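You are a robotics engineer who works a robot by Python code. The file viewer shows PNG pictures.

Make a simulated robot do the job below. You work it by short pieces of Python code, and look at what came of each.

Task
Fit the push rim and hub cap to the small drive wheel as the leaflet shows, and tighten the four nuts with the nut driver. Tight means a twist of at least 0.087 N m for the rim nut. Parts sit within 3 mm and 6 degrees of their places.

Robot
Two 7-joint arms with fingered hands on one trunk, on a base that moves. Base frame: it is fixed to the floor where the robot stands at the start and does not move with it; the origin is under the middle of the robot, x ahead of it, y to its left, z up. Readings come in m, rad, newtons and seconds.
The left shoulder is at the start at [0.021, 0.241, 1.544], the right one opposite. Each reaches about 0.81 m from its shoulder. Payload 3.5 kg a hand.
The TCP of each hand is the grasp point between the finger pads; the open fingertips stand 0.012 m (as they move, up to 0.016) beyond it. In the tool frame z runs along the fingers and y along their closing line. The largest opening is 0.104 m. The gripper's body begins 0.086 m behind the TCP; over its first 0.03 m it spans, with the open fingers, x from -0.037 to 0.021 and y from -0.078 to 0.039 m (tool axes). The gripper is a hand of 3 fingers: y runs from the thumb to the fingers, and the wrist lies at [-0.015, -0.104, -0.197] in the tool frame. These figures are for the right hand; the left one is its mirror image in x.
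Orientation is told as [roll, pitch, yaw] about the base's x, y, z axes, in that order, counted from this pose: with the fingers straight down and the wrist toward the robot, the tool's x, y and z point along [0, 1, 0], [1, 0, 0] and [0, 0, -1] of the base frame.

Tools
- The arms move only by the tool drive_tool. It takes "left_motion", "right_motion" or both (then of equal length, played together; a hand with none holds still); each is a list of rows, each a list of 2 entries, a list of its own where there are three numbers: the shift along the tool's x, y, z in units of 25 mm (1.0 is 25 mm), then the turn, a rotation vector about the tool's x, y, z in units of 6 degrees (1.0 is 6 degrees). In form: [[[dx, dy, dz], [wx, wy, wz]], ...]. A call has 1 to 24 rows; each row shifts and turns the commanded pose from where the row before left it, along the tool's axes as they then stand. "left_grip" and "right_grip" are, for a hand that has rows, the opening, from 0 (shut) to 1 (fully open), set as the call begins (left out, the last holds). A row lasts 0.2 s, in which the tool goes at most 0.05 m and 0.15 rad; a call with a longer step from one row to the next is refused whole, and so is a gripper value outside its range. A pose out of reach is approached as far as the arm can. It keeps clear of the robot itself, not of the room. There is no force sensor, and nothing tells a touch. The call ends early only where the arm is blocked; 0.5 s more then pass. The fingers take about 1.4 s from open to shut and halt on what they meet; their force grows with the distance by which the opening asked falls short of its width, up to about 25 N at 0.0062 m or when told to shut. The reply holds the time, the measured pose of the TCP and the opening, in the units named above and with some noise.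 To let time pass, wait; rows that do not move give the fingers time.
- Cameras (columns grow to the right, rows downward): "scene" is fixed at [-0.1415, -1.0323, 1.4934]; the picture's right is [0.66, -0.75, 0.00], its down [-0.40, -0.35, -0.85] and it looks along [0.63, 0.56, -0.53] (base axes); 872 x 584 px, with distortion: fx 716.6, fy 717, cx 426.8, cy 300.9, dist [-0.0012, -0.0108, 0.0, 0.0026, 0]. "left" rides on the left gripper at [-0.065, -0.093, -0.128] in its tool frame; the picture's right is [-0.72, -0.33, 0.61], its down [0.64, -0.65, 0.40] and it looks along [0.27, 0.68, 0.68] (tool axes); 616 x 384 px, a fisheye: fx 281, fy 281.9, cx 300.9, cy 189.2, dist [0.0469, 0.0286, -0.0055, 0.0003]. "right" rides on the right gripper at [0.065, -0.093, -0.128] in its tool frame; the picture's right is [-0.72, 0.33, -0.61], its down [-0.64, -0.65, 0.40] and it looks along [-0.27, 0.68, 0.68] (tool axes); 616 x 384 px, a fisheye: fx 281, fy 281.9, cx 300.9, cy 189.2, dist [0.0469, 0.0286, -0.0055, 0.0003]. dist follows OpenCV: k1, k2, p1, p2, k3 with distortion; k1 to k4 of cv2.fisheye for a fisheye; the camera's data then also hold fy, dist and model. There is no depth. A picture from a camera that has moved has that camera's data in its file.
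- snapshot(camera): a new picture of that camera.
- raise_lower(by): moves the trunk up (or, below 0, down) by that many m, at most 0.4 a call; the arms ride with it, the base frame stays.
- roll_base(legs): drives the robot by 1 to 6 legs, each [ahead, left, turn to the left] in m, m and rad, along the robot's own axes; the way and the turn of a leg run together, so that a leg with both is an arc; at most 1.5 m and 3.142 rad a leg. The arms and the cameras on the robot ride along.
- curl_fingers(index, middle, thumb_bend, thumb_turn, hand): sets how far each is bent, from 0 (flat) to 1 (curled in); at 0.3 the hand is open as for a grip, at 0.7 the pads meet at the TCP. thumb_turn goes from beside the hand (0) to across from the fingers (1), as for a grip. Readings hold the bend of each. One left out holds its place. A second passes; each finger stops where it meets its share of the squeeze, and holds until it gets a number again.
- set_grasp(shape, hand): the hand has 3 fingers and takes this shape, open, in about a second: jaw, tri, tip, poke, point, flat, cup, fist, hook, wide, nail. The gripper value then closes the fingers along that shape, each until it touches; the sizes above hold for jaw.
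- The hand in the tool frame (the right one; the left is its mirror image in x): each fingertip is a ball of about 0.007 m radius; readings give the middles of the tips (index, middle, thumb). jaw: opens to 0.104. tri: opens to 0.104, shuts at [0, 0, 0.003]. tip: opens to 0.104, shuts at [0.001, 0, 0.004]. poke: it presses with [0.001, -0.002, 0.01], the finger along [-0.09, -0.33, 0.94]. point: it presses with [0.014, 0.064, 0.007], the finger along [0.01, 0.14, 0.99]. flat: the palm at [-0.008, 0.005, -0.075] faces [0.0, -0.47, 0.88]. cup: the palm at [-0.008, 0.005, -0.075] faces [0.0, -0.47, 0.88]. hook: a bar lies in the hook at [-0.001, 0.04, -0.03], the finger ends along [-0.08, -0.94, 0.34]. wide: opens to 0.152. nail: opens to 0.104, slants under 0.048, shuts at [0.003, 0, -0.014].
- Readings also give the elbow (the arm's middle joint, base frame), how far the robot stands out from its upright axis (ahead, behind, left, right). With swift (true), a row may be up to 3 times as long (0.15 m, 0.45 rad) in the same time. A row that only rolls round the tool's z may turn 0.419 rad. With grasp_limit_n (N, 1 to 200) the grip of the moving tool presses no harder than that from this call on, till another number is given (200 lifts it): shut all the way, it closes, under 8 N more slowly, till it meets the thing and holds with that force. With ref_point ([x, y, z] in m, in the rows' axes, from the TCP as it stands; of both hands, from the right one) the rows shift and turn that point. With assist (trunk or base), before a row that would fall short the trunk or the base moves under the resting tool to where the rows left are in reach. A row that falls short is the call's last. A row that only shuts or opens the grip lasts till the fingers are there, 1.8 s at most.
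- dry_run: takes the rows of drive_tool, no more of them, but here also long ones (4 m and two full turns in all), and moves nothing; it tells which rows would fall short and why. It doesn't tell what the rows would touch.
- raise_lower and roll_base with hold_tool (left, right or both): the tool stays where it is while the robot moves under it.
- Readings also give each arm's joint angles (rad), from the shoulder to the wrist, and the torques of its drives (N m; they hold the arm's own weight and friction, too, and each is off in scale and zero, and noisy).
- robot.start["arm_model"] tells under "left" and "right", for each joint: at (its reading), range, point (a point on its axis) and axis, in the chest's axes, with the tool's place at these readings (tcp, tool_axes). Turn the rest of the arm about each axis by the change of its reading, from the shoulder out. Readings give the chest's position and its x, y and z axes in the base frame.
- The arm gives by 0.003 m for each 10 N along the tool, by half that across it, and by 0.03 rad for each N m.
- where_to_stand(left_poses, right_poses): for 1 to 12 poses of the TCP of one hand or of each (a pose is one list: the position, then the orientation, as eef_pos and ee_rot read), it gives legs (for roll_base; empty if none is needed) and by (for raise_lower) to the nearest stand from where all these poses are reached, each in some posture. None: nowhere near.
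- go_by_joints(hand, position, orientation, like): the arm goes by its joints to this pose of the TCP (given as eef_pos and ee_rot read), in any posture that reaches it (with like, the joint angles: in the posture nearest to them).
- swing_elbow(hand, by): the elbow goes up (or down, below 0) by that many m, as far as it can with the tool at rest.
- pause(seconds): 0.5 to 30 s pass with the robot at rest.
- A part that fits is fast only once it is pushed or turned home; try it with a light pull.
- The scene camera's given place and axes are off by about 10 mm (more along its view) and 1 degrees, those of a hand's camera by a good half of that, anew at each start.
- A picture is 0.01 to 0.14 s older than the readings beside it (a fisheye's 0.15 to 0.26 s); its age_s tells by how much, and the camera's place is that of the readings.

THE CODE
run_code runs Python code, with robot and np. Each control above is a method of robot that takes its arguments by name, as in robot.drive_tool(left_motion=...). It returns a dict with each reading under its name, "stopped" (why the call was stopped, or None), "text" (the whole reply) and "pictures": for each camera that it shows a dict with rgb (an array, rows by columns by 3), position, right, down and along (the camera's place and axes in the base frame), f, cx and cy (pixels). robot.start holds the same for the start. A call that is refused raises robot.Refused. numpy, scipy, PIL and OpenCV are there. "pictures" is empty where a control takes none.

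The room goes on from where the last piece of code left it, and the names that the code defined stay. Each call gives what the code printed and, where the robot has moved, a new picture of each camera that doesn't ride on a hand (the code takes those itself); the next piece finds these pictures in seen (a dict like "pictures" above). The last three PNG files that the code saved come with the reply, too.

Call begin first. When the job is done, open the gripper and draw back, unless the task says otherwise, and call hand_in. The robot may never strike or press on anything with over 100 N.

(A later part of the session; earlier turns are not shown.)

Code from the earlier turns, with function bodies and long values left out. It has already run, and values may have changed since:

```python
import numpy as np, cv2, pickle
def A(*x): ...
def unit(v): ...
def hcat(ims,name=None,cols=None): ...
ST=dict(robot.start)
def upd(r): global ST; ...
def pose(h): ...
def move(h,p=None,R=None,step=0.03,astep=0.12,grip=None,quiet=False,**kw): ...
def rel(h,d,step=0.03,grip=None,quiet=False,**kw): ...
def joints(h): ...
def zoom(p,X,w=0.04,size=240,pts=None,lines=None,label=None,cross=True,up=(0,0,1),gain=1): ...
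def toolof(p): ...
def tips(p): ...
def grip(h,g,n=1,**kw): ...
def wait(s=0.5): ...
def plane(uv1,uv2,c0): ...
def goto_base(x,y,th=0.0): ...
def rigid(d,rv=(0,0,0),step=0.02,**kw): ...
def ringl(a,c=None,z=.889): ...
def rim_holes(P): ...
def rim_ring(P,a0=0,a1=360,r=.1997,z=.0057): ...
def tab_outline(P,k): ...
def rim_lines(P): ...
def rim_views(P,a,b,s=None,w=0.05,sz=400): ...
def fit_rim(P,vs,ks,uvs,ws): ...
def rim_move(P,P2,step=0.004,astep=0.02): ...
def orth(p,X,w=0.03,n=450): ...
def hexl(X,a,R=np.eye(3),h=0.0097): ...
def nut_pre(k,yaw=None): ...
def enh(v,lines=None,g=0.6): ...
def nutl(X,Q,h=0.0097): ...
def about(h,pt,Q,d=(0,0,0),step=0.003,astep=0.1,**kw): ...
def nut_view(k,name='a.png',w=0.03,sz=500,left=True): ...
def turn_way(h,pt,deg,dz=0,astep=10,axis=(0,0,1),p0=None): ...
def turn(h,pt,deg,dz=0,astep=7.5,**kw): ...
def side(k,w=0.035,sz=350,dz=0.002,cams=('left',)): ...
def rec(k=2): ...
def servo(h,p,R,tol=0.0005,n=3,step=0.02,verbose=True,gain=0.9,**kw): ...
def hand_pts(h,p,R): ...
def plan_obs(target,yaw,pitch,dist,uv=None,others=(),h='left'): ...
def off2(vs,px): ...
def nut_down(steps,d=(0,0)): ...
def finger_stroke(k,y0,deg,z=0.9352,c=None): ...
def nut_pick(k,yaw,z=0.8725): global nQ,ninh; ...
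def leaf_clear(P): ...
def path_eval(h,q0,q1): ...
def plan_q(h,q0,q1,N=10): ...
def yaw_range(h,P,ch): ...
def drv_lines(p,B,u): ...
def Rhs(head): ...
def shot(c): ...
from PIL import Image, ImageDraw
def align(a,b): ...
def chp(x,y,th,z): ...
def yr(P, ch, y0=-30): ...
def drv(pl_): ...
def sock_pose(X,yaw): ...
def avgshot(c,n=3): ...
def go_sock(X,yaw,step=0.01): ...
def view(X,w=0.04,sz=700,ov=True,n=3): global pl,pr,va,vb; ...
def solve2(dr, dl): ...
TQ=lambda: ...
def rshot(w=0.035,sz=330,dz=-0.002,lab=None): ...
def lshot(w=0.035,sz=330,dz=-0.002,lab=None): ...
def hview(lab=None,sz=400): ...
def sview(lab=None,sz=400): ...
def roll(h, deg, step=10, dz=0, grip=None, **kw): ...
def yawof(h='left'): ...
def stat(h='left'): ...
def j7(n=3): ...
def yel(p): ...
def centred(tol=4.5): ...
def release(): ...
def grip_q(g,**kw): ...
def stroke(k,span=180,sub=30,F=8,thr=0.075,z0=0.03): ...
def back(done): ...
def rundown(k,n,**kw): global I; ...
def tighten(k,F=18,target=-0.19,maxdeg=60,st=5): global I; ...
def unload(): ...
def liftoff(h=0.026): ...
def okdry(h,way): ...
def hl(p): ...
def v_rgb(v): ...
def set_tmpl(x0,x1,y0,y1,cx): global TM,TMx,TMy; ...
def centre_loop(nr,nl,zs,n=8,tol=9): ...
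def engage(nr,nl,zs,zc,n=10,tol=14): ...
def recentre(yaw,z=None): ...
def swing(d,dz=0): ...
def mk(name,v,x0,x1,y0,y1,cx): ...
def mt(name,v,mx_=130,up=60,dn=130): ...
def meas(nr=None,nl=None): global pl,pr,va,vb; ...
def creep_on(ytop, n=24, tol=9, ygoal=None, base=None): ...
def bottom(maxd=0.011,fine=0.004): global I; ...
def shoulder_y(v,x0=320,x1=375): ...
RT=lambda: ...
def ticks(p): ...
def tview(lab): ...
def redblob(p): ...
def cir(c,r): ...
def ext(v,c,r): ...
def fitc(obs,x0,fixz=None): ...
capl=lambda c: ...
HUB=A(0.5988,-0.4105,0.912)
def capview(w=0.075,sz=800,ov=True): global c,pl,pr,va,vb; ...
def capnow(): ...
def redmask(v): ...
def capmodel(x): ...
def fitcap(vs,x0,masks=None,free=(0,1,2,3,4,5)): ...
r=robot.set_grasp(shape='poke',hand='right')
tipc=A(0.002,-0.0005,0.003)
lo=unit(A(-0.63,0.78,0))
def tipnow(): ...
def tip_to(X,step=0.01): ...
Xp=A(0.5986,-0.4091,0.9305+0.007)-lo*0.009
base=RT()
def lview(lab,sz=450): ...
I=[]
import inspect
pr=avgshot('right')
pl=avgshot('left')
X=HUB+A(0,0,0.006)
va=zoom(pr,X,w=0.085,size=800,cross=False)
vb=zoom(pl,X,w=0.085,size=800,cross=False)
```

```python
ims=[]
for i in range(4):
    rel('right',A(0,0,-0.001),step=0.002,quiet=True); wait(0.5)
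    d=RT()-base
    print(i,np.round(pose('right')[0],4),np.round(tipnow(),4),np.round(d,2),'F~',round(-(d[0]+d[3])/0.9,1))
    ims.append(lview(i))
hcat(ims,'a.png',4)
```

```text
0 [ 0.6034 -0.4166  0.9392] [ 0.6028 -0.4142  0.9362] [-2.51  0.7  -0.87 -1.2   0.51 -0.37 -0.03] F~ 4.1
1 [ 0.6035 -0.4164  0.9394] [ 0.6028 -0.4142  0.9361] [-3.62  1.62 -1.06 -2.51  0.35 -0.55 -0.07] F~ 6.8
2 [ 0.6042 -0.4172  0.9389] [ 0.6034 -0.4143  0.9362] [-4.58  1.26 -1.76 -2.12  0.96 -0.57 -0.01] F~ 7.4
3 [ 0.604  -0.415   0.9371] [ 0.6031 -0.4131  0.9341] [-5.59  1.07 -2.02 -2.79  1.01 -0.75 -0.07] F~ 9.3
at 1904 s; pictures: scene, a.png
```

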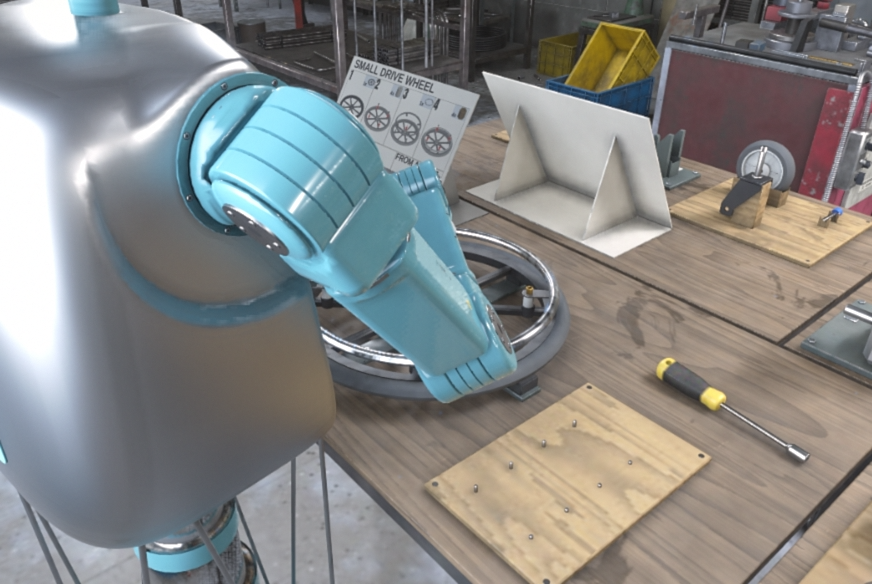

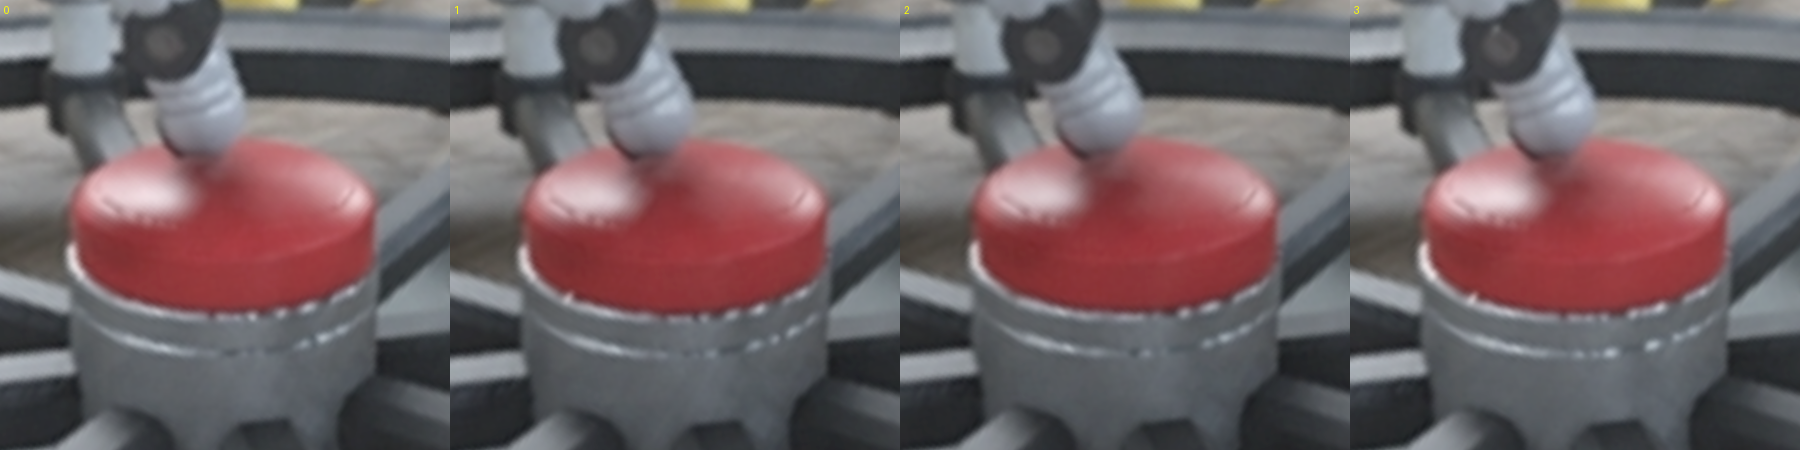

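```python
for i in range(4,8):
    rel('right',A(0,0,-0.001),step=0.002,quiet=True); wait(0.5)
    d=RT()-base
    print(i,np.round(pose('right')[0],4),np.round(tipnow(),4),np.round(d,2),'F~',round(-(d[0]+d[3])/0.9,1))
    ims.append(lview(i))
hcat(ims,'a.png',4)
print({k:v for k,v in ST.items() if 'right' in k and ('finger' in k or 'tip' in k or 'bend' in k)})
```

```text
4 [ 0.6045 -0.4158  0.9341] [ 0.6034 -0.4134  0.9321] [-3.49  1.81 -1.07 -1.85  0.45 -0.53 -0.09] F~ 5.9
5 [ 0.605  -0.416   0.9341] [ 0.6038 -0.4137  0.9319] [-4.81  1.29 -1.95 -2.85  1.04 -0.62 -0.05] F~ 8.5
6 [ 0.6048 -0.4157  0.9339] [ 0.6037 -0.4133  0.9319] [-5.26  1.72 -1.96 -2.85  0.93 -0.64 -0.05] F~ 9.0
7 [ 0.6059 -0.4157  0.9352] [ 0.6044 -0.4134  0.9323] [-6.18  2.34 -2.28 -3.78  0.95 -0.98 -0.17] F~ 11.1
{'right_finger_gap': 0.0002, 'right_bend': [0.75, 0.93, 1.0, 1.0], 'right_fingertips': [[0.004, -0.0089, -0.0014], [-0.0093, -0.0036, -0.0466], [0.0064, -0.0027, -0.0406]]}
at 1908 s; pictures: scene, a.png
```

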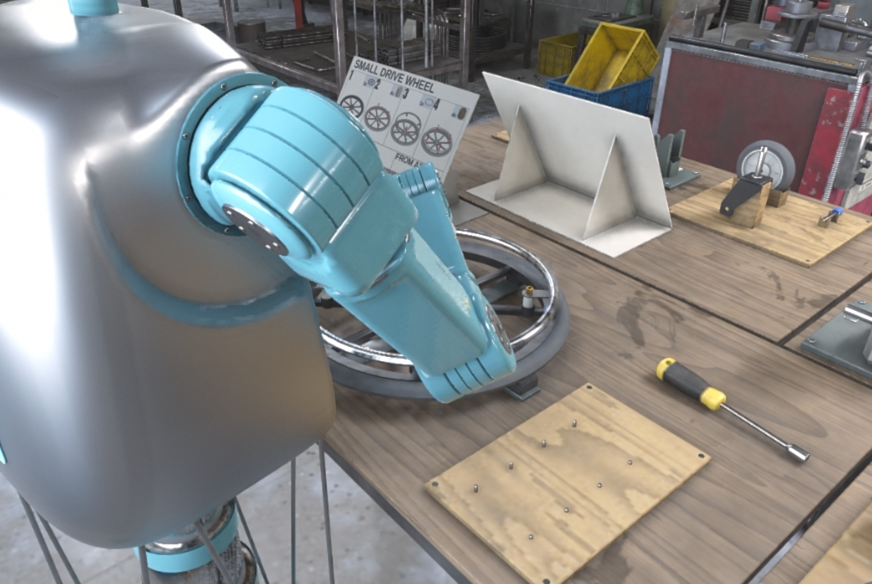

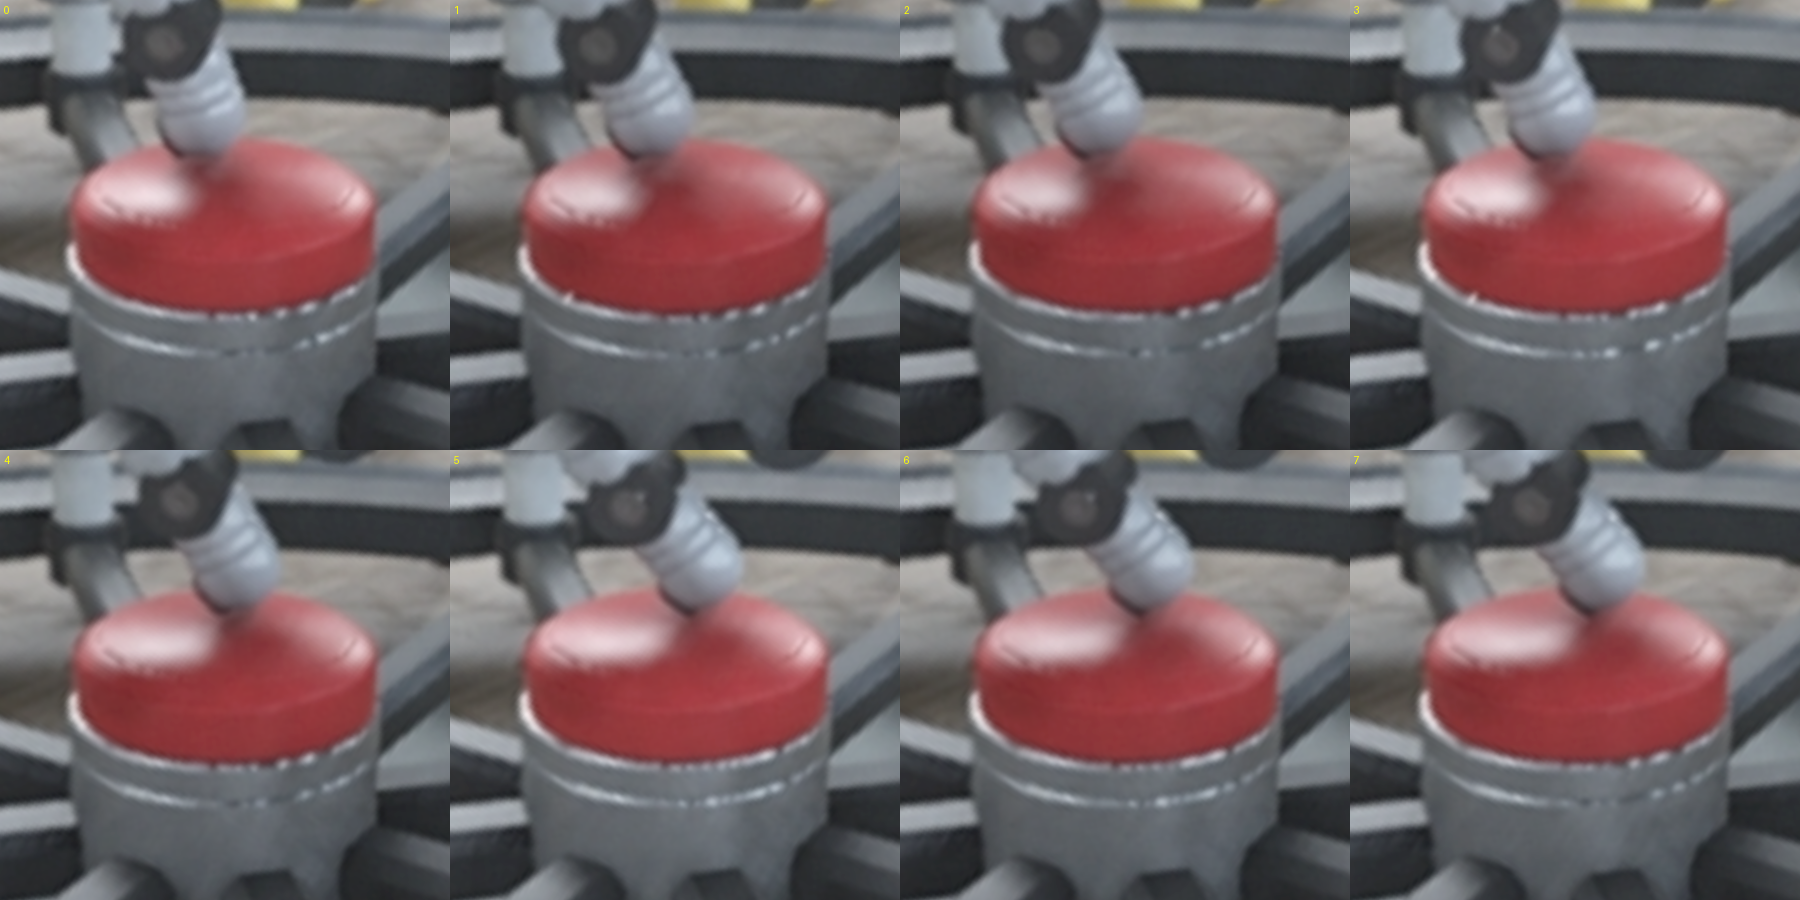

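```python
rel('right',A(0,0,0.008),step=0.002,quiet=True); wait(0.5)
rel('right',A(0,0,0.022),step=0.006,quiet=True); wait(0.8)
capview(ov=False)
xc=fitcap([va,vb],np.r_[HUB,0,0,0.025])
```

```text
cap [ 0.6042 -0.4156  0.9562] [ 0.0964 -0.1209] 0.0002 [12.9  -3.53  2.88  5.97 -0.31  0.44  0.01]
underside [ 0.5985 -0.409   0.9153] tilt deg [-2.1 -1.6] r 0.0253 rms 4.0
at 1912 s; pictures: scene, a.png
```

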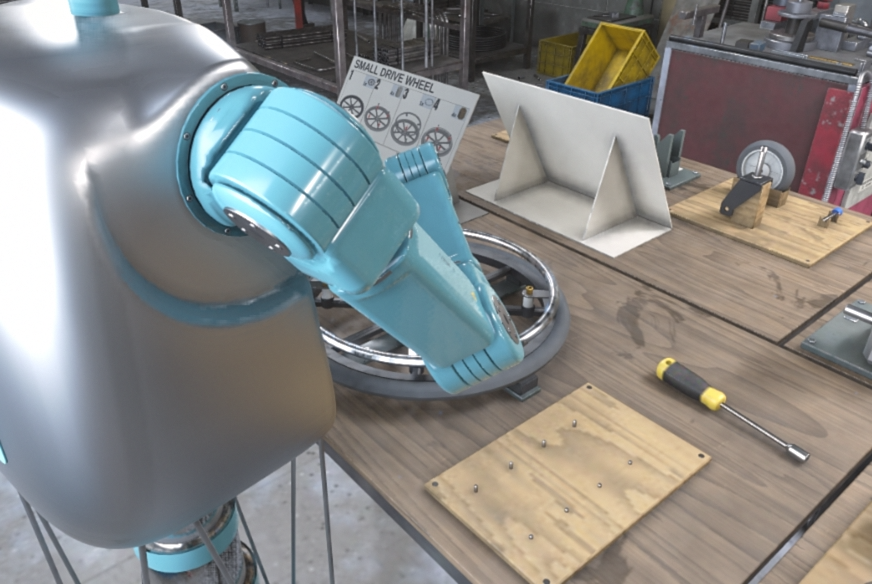

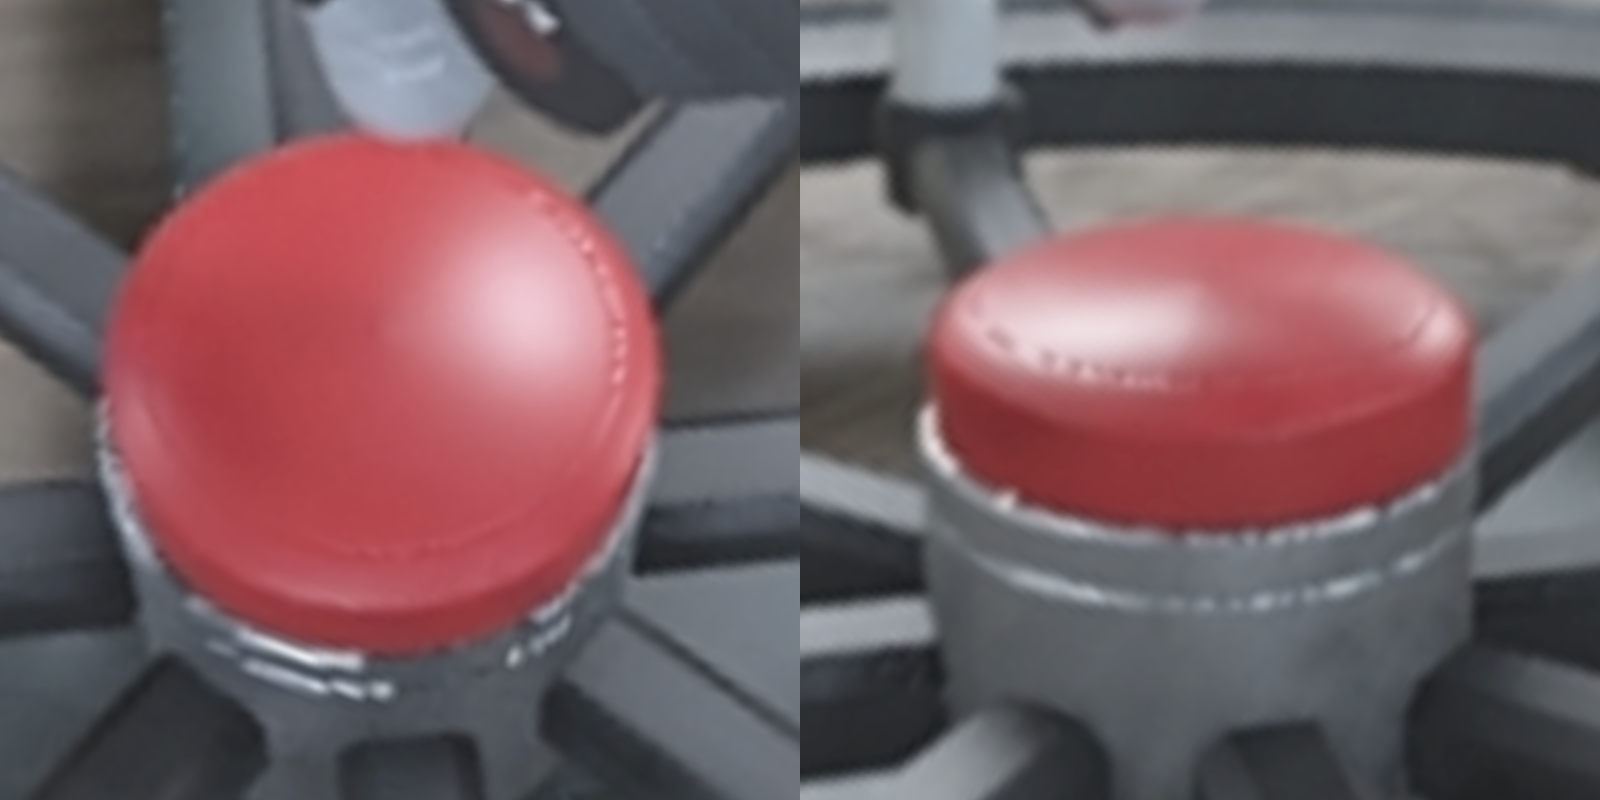

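```python
rel('right',A(0,0,0.015),step=0.01,quiet=True); wait(0.3)
r=robot.set_grasp(shape='tri',hand='right'); upd(r)
grip('right',0.0,grasp_limit_n=200); wait(0.8)
print(pose('right')[0],{k:v for k,v in ST.items() if 'right' in k and ('finger' in k or 'tip' in k or 'bend' in k)})
tips=np.array(ST['right_fingertips']); tip3=tips.mean(0); print(tip3)
tipc=tip3
CC=A(0.5987,-0.4095,0.929)
tip_to(CC+A(0,0,0.007+0.010)-lo*0.002,step=0.008)
tip_to(CC+A(0,0,0.007+0.005)-lo*0.002,step=0.004)
print(tipnow())
pr=avgshot('right'); pl=avgshot('left')
X=HUB+A(0,0,0.012)
va=zoom(pr,X,w=0.085,size=700,cross=False); vb=zoom(pl,X,w=0.085,size=700,cross=False)
hcat([enh(va,None,0.85),enh(vb,None,0.85)],'a.png')
base=RT(); print(base)
```

```text
Traceback (most recent call last):
  File "code232", line 1, in <module>
    rel('right',A(0,0,0.015),step=0.01,quiet=True); wait(0.3)
                                                    ~~~~^^^^^
  File "code27", line 30, in wait
    def wait(s=0.5): return upd(robot.pause(seconds=s))
                                ~~~~~~~~~~~^^^^^^^^^^^
Refused: 0.3 is not a number from 0.5 to 30
at 1913 s; pictures: scene
```

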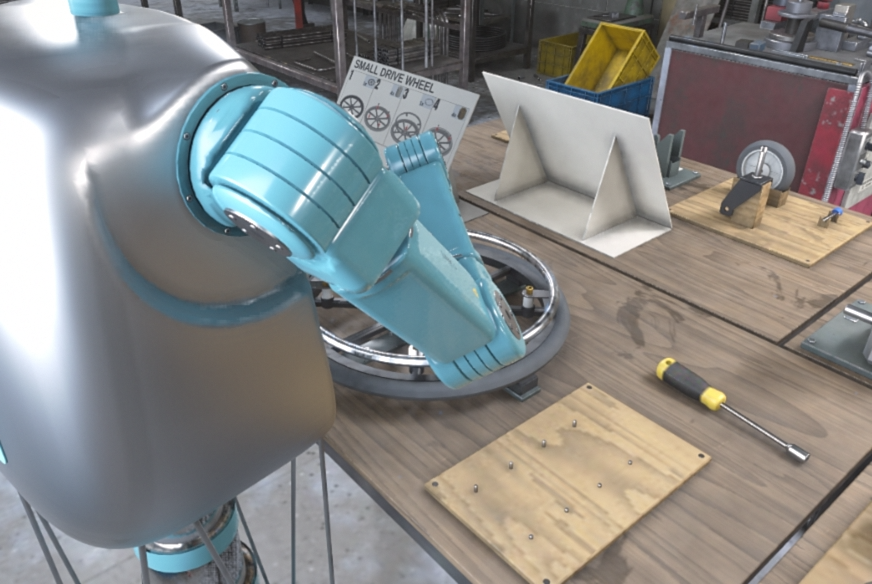

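```python
wait(0.5)
r=robot.set_grasp(shape='tri',hand='right'); upd(r)
grip('right',0.0,grasp_limit_n=200); wait(0.8)
print(pose('right')[0],{k:v for k,v in ST.items() if 'right' in k and ('finger' in k or 'tip' in k or 'bend' in k)})
tips=np.array(ST['right_fingertips']); tip3=tips.mean(0); print(tip3)
tipc=tip3
CC=A(0.5987,-0.4095,0.929)
tip_to(CC+A(0,0,0.007+0.012)-lo*0.002,step=0.008)
tip_to(CC+A(0,0,0.007+0.005)-lo*0.002,step=0.004)
print(tipnow())
pr=avgshot('right'); pl=avgshot('left')
X=HUB+A(0,0,0.012)
va=zoom(pr,X,w=0.085,size=700,cross=False); vb=zoom(pl,X,w=0.085,size=700,cross=False)
hcat([enh(va,None,0.85),enh(vb,None,0.85)],'a.png')
base=RT(); print(base)
```

```text
right gap 0.017 tips [[0.0099, 0.0484, 0.0043], [-0.0075, 0.0043, 0.0051], [0.001, -0.0055, 0.0032]] bend [0.37, 0.7, 0.74, 1.0]
[ 0.6033 -0.4169  0.9756] {'right_finger_gap': 0.0101, 'right_bend': [0.47, 0.7, 0.72, 1.0], 'right_fingertips': [[0.0082, 0.0364, 0.0048], [-0.0075, 0.0043, 0.0051], [0.0009, -0.0049, 0.0038]]}
[0.0005 0.0119 0.0046]
[ 0.5993 -0.4112  0.9405]
[12.42 -3.29  2.77  6.22 -0.35  0.42  0.05]
at 1924 s; pictures: scene, a.png
```

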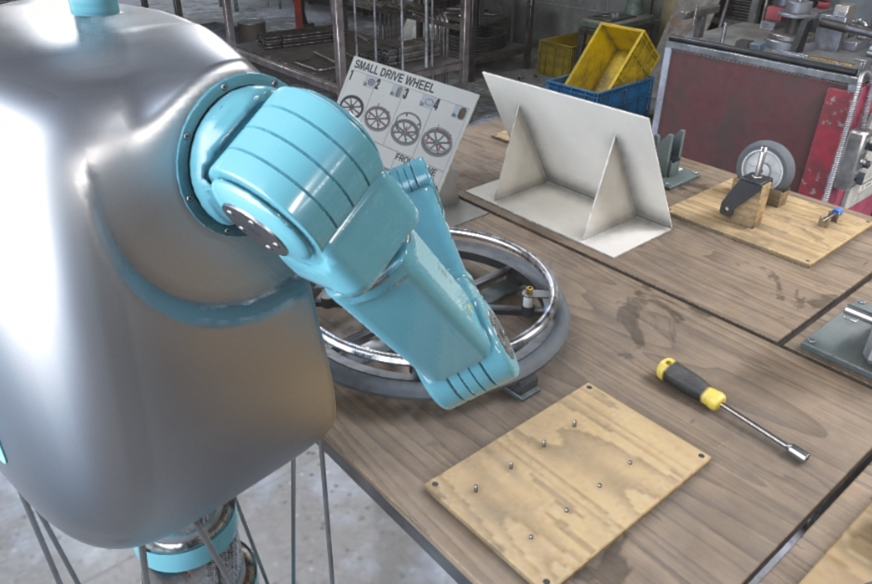

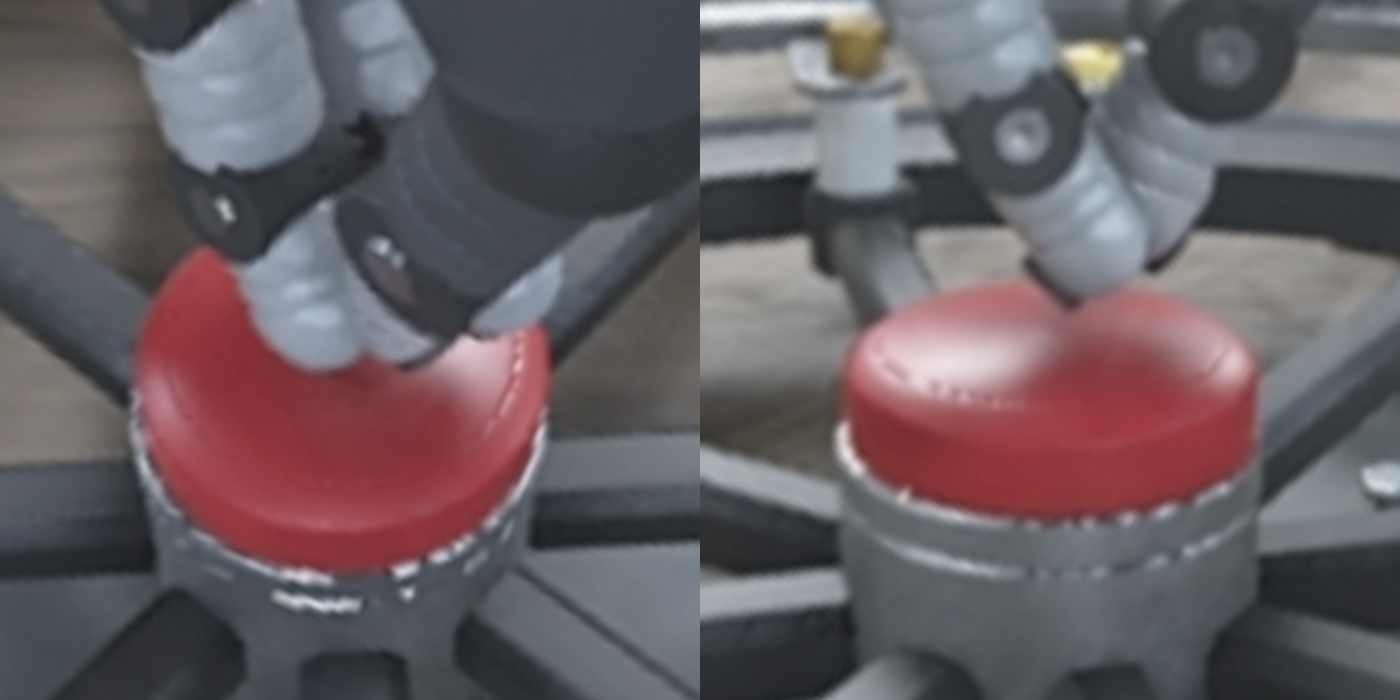

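```python
wait(0.6)
print(pose('right')[0],{k:v for k,v in ST.items() if 'right' in k and ('finger' in k or 'tip' in k or 'bend' in k)})
tips=np.array(ST['right_fingertips']); tipc=tips.mean(0); print(tipc, tipnow())
tip_to(CC+A(0,0,0.007+0.005)-lo*0.002,step=0.004)
print(tipnow())
pr=avgshot('right'); pl=avgshot('left')
va=zoom(pr,X,w=0.085,size=700,cross=False); vb=zoom(pl,X,w=0.085,size=700,cross=False)
hcat([enh(va,None,0.85),enh(vb,None,0.85)],'a.png')
base=RT(); print(base)
```

```text
[ 0.5878 -0.4158  0.9442] {'right_finger_gap': 0.0001, 'right_bend': [0.7, 0.73, 0.7, 1.0], 'right_fingertips': [[0.009, 0.0054, 0.0035], [-0.0088, -0.0005, 0.0015], [0.0008, 0.0018, 0.001]]}
[0.0003 0.0022 0.002 ] [ 0.5903 -0.4147  0.9431]
[ 0.6008 -0.4108  0.9404]
[12.25 -3.12  2.81  6.4  -0.34  0.44  0.04]
at 1926 s; pictures: scene, a.png
```

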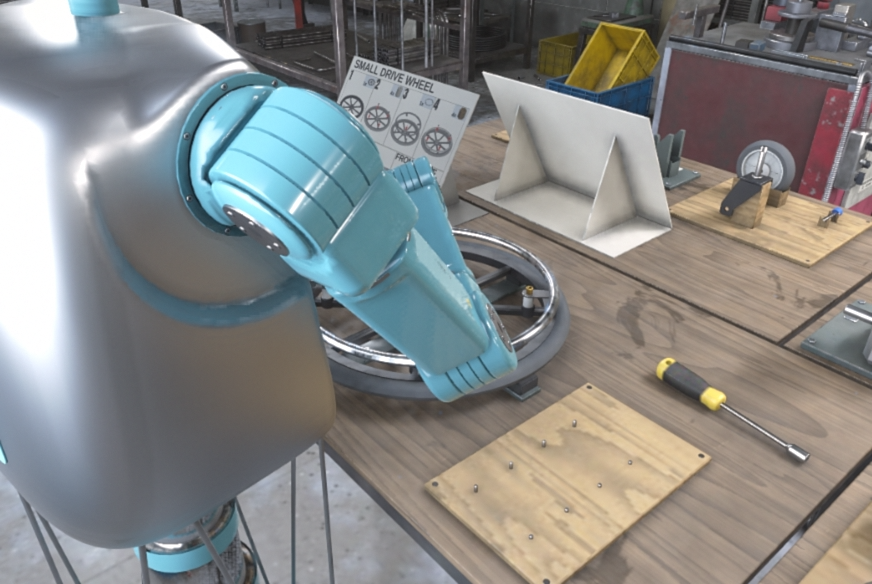

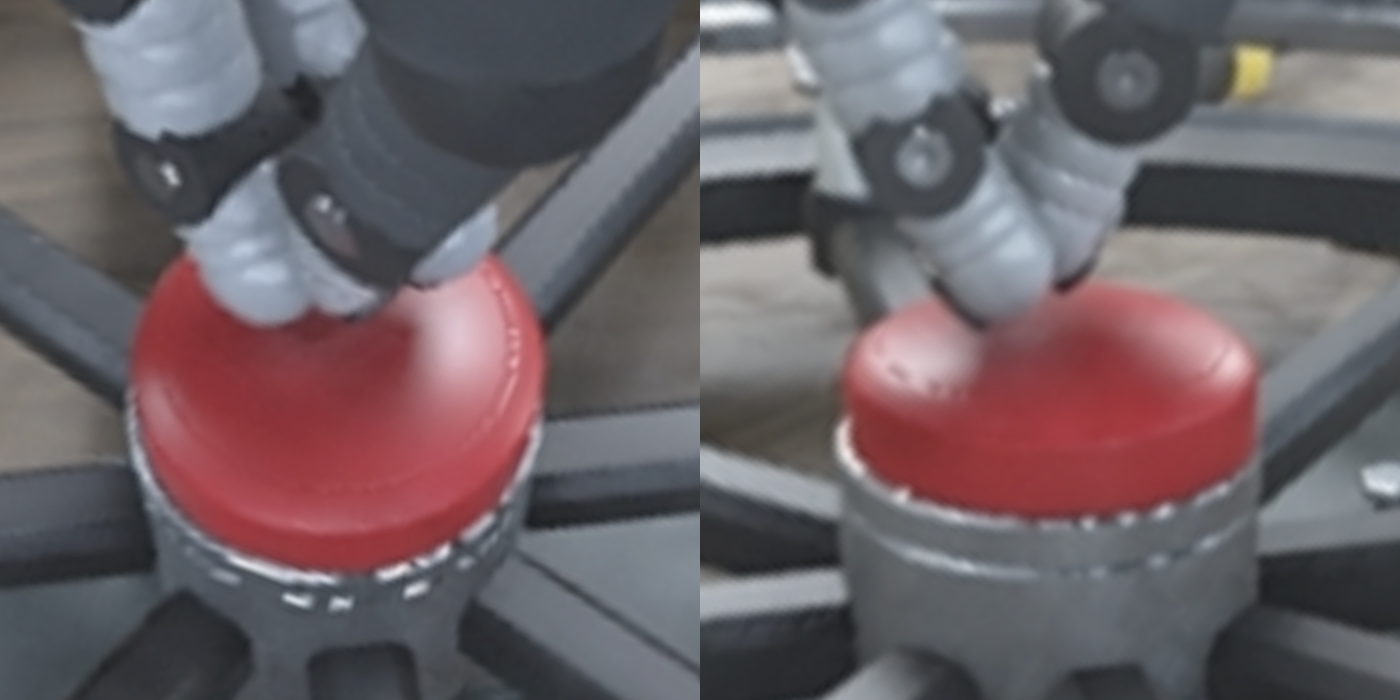

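```python
tip_to(A(0.5975,-0.4135,0.9395),step=0.004)
base=RT(); print(tipnow(),base)
ims=[]
def pstep(i,dz=-0.0015,dxy=(0,0)):
    rel('right',A(dxy[0],dxy[1],dz),step=0.002,quiet=True); wait(0.5)
    d=RT()-base; F=-(d[0]+d[3])/0.9
    t,R=pose('right'); tp=np.array(ST['right_fingertips'])@R.T+t
    print(i,np.round(t,4),'tips z',np.round(tp[:,2],4),'xy',np.round(tp[:,:2].mean(0),4),np.round(d,1),'F~',round(F,1))
    ims.append(lview(i)); return F
for i in range(8):
    F=pstep(i)
    if F>20: break
hcat(ims,'a.png',4)
```

```text
[ 0.5966 -0.414   0.9401] [12.79 -4.36  2.79  6.1  -0.33  0.44  0.04]
0 [ 0.5954 -0.4167  0.9416] tips z [0.9381 0.9401 0.9406] xy [ 0.5974 -0.4156] [-0.1  1.2 -0.1  0.2 -0.   0.   0. ] F~ -0.1
1 [ 0.5946 -0.4164  0.9403] tips z [0.9368 0.9388 0.9393] xy [ 0.5966 -0.4153] [-1.5  1.1 -0.5 -0.6  0.4 -0.2  0. ] F~ 2.3
2 [ 0.5947 -0.4163  0.9402] tips z [0.9367 0.9386 0.9392] xy [ 0.5962 -0.4154] [-2.6  1.6 -0.9 -1.5  0.4 -0.3 -0. ] F~ 4.5
3 [ 0.595  -0.4161  0.94  ] tips z [0.9366 0.9384 0.939 ] xy [ 0.5965 -0.4152] [-4.2  2.3 -1.5 -2.8  0.7 -0.4 -0. ] F~ 7.8
4 [ 0.5949 -0.4161  0.9399] tips z [0.9365 0.9383 0.9389] xy [ 0.5964 -0.4152] [-5.4  3.1 -1.9 -3.7  0.8 -0.7 -0.1] F~ 10.1
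5 [ 0.5962 -0.4134  0.9388] tips z [0.9361 0.9372 0.9378] xy [ 0.5978 -0.4124] [-7.2  3.8 -2.5 -5.1  1.1 -0.9 -0.2] F~ 13.7
6 [ 0.5963 -0.4133  0.9387] tips z [0.936  0.937  0.9377] xy [ 0.5979 -0.4123] [-8.   4.  -2.8 -5.9  1.2 -1.  -0.2] F~ 15.4
7 [ 0.5965 -0.4132  0.9386] tips z [0.9347 0.9379 0.9376] xy [ 0.5978 -0.4123] [-8.6  4.3 -3.2 -6.6  1.2 -1.1 -0.2] F~ 16.9
at 1935 s; pictures: scene, a.png
```

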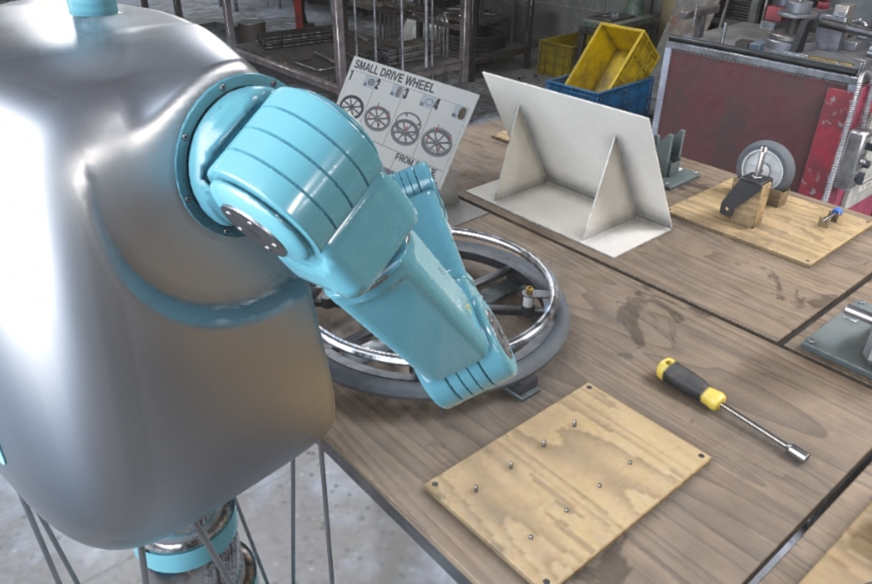

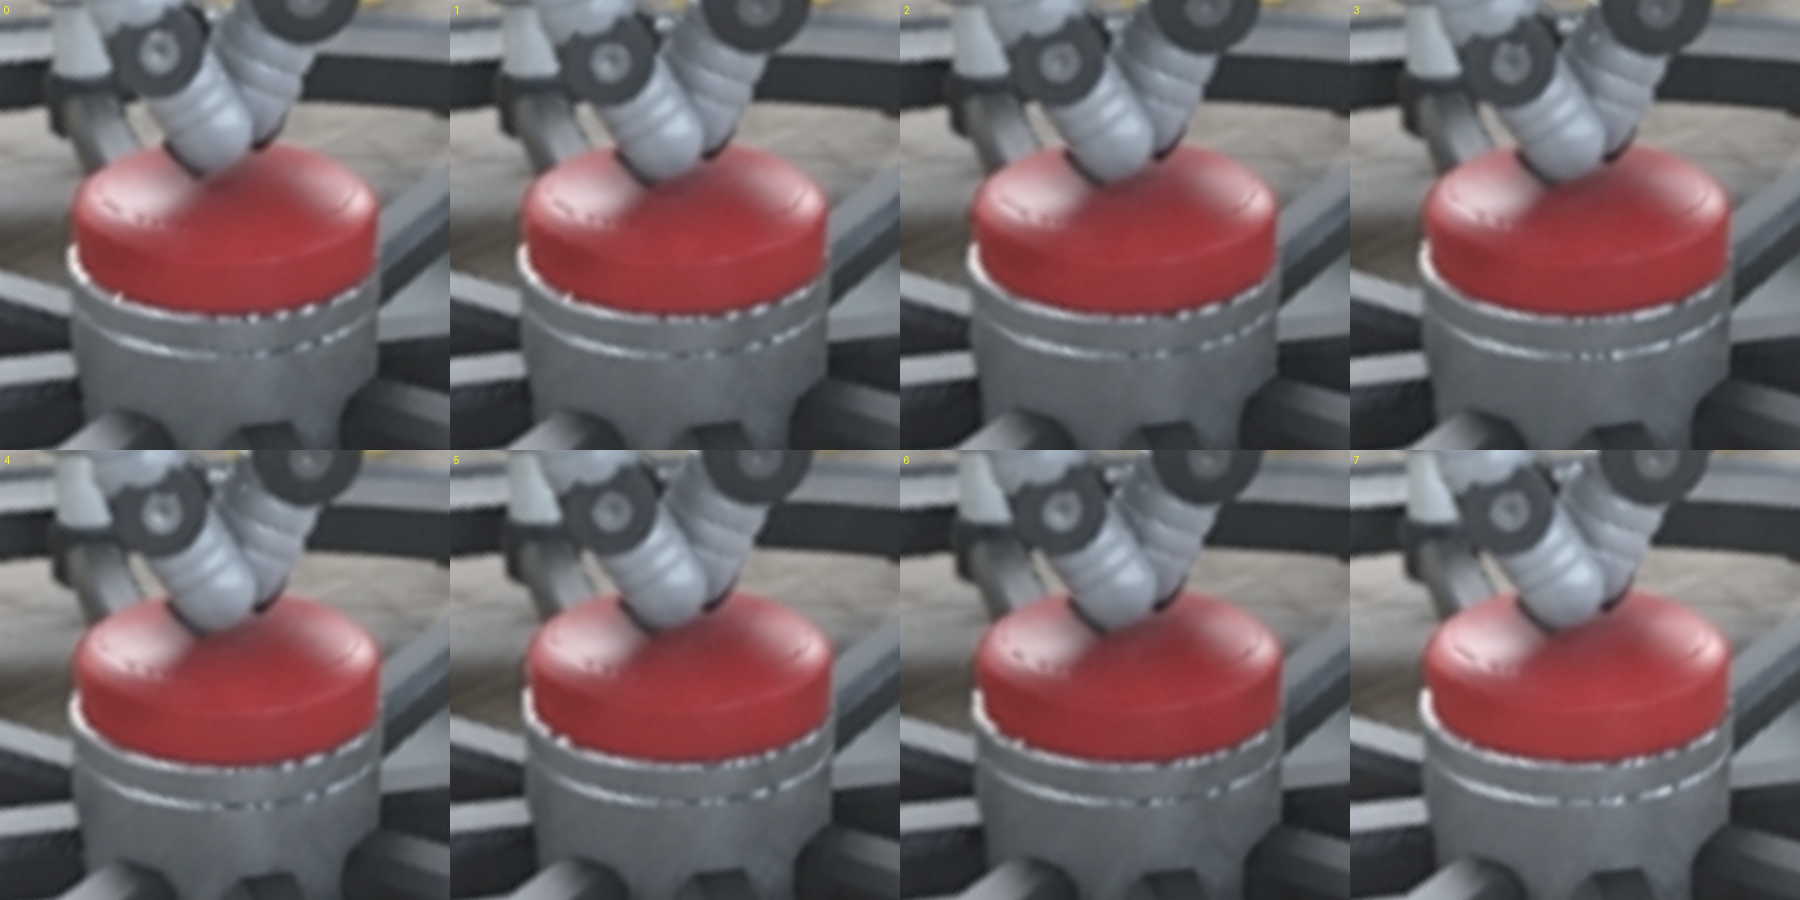

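```python
ims=[]
for i in range(8,14):
    F=pstep(i)
    if F>27: break
hcat(ims,'a.png',3)
```

```text
8 [ 0.5965 -0.4132  0.9386] tips z [0.9347 0.9379 0.9376] xy [ 0.5978 -0.4123] [-10.9   6.   -3.8  -8.1   1.6  -1.6  -0.2] F~ 21.1
9 [ 0.5969 -0.4148  0.9387] tips z [0.9348 0.938  0.9377] xy [ 0.5982 -0.4139] [-11.6   6.   -4.2  -8.7   1.7  -1.6  -0.2] F~ 22.6
10 [ 0.5972 -0.4147  0.9385] tips z [0.936  0.9378 0.9375] xy [ 0.599  -0.4145] [-13.2   6.6  -4.7 -10.2   1.9  -1.8  -0.3] F~ 26.0
11 [ 0.5974 -0.4145  0.9384] tips z [0.9359 0.9377 0.9375] xy [ 0.5992 -0.4142] [-14.    6.8  -5.  -11.    2.   -1.9  -0.3] F~ 27.7
at 1939 s; pictures: scene, a.png
```

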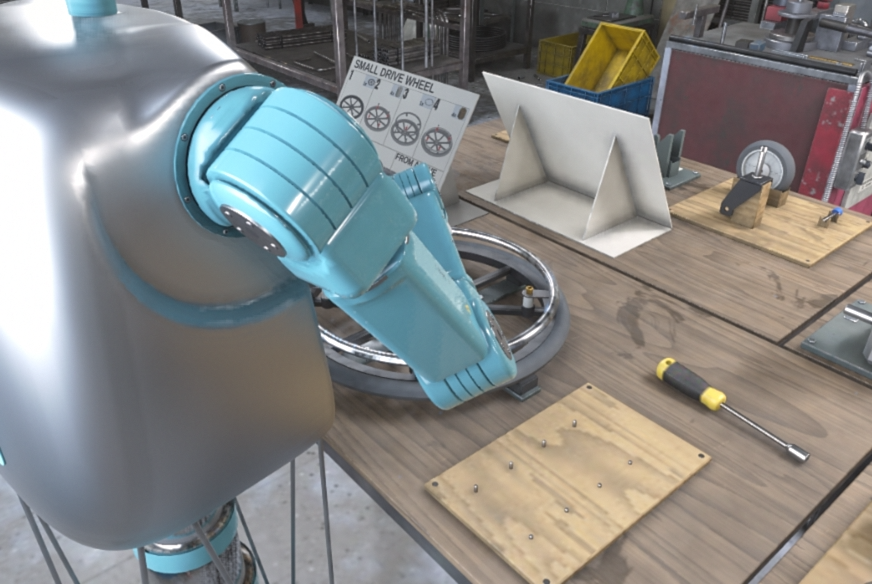

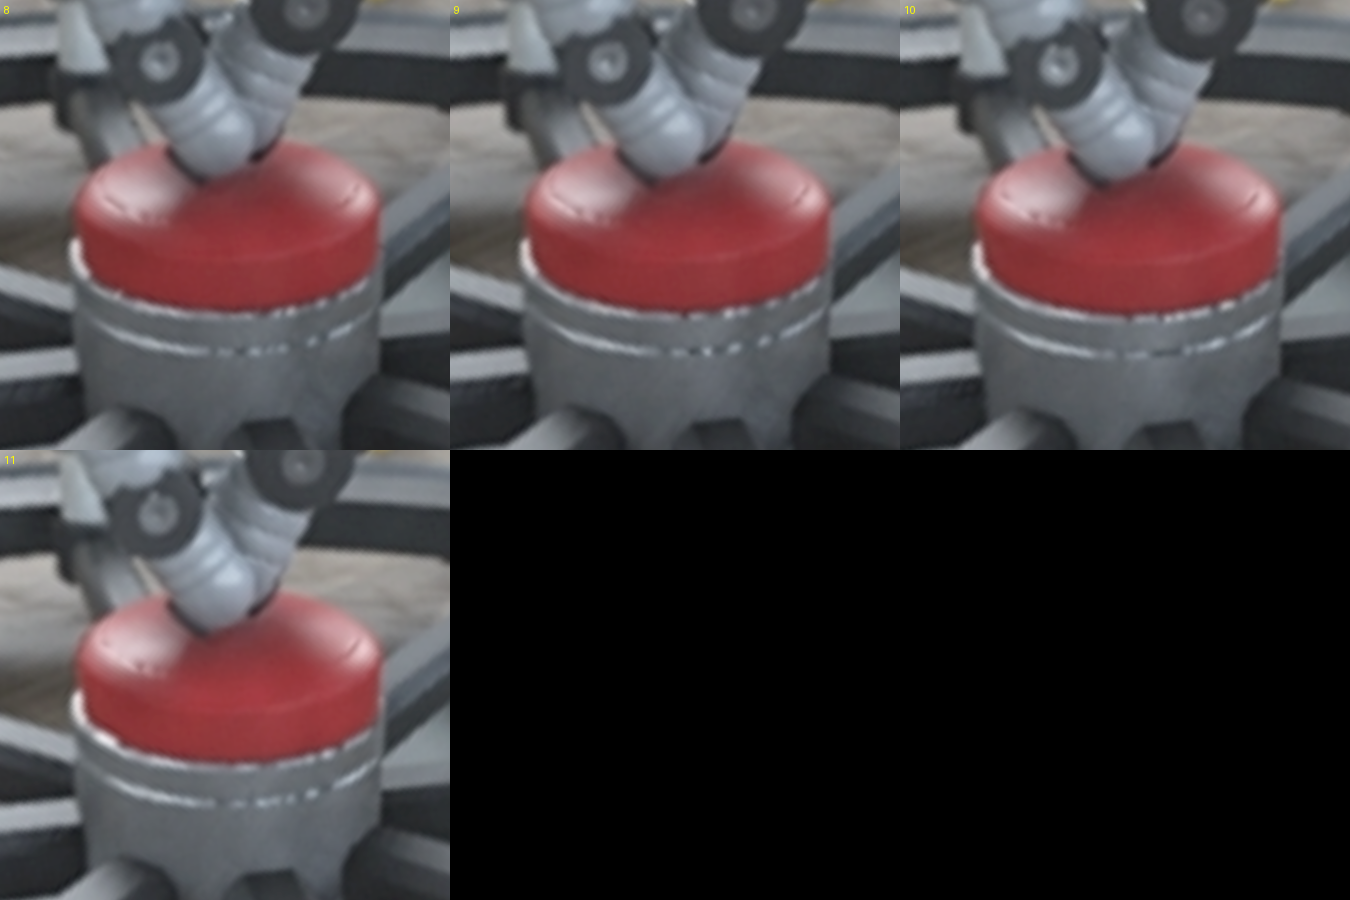

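```python
rel('right',A(0,0,0.016),step=0.003,quiet=True); wait(0.5)
rel('right',A(0,0,0.03),step=0.008,quiet=True); wait(0.8)
capview(ov=False)
xc=fitcap([va,vb],np.r_[HUB,0,0,0.025])
print(pl['position'],pr['position'])
joints('right'); joints('left')
```

```text
cap [ 0.5945 -0.4151  0.9655] [ 0.1293 -0.0812] 0.0001 [12.57 -3.64  2.78  6.03 -0.33  0.44  0.04]
underside [ 0.5981 -0.4093  0.915 ] tilt deg [-2.2 -1.7] r 0.0254 rms 4.1
[ 0.518  -0.2145  1.0055] [ 0.4848 -0.3854  1.0973]
right q [0.665, 0.103, -0.883, 1.686, 0.195, -1.438, 0.59] tq [12.57, -3.64, 2.78, 6.03, -0.33, 0.44, 0.04] elbow [0.3447, -0.679, 1.0826] chest [0.1374, -0.4271, 1.3193] base [0.12, -0.4262, -0.009]
left q [0.365, 0.485, -0.382, 1.431, 2.028, -0.627, -1.494] tq [9.3, 3.17, 3.71, 4.04, 0.6, 0.04, 0.04] elbow [0.2688, -0.0566, 1.066] chest [0.1374, -0.4271, 1.3193] base [0.12, -0.4262, -0.009]
at 1943 s; pictures: scene, a.png
```

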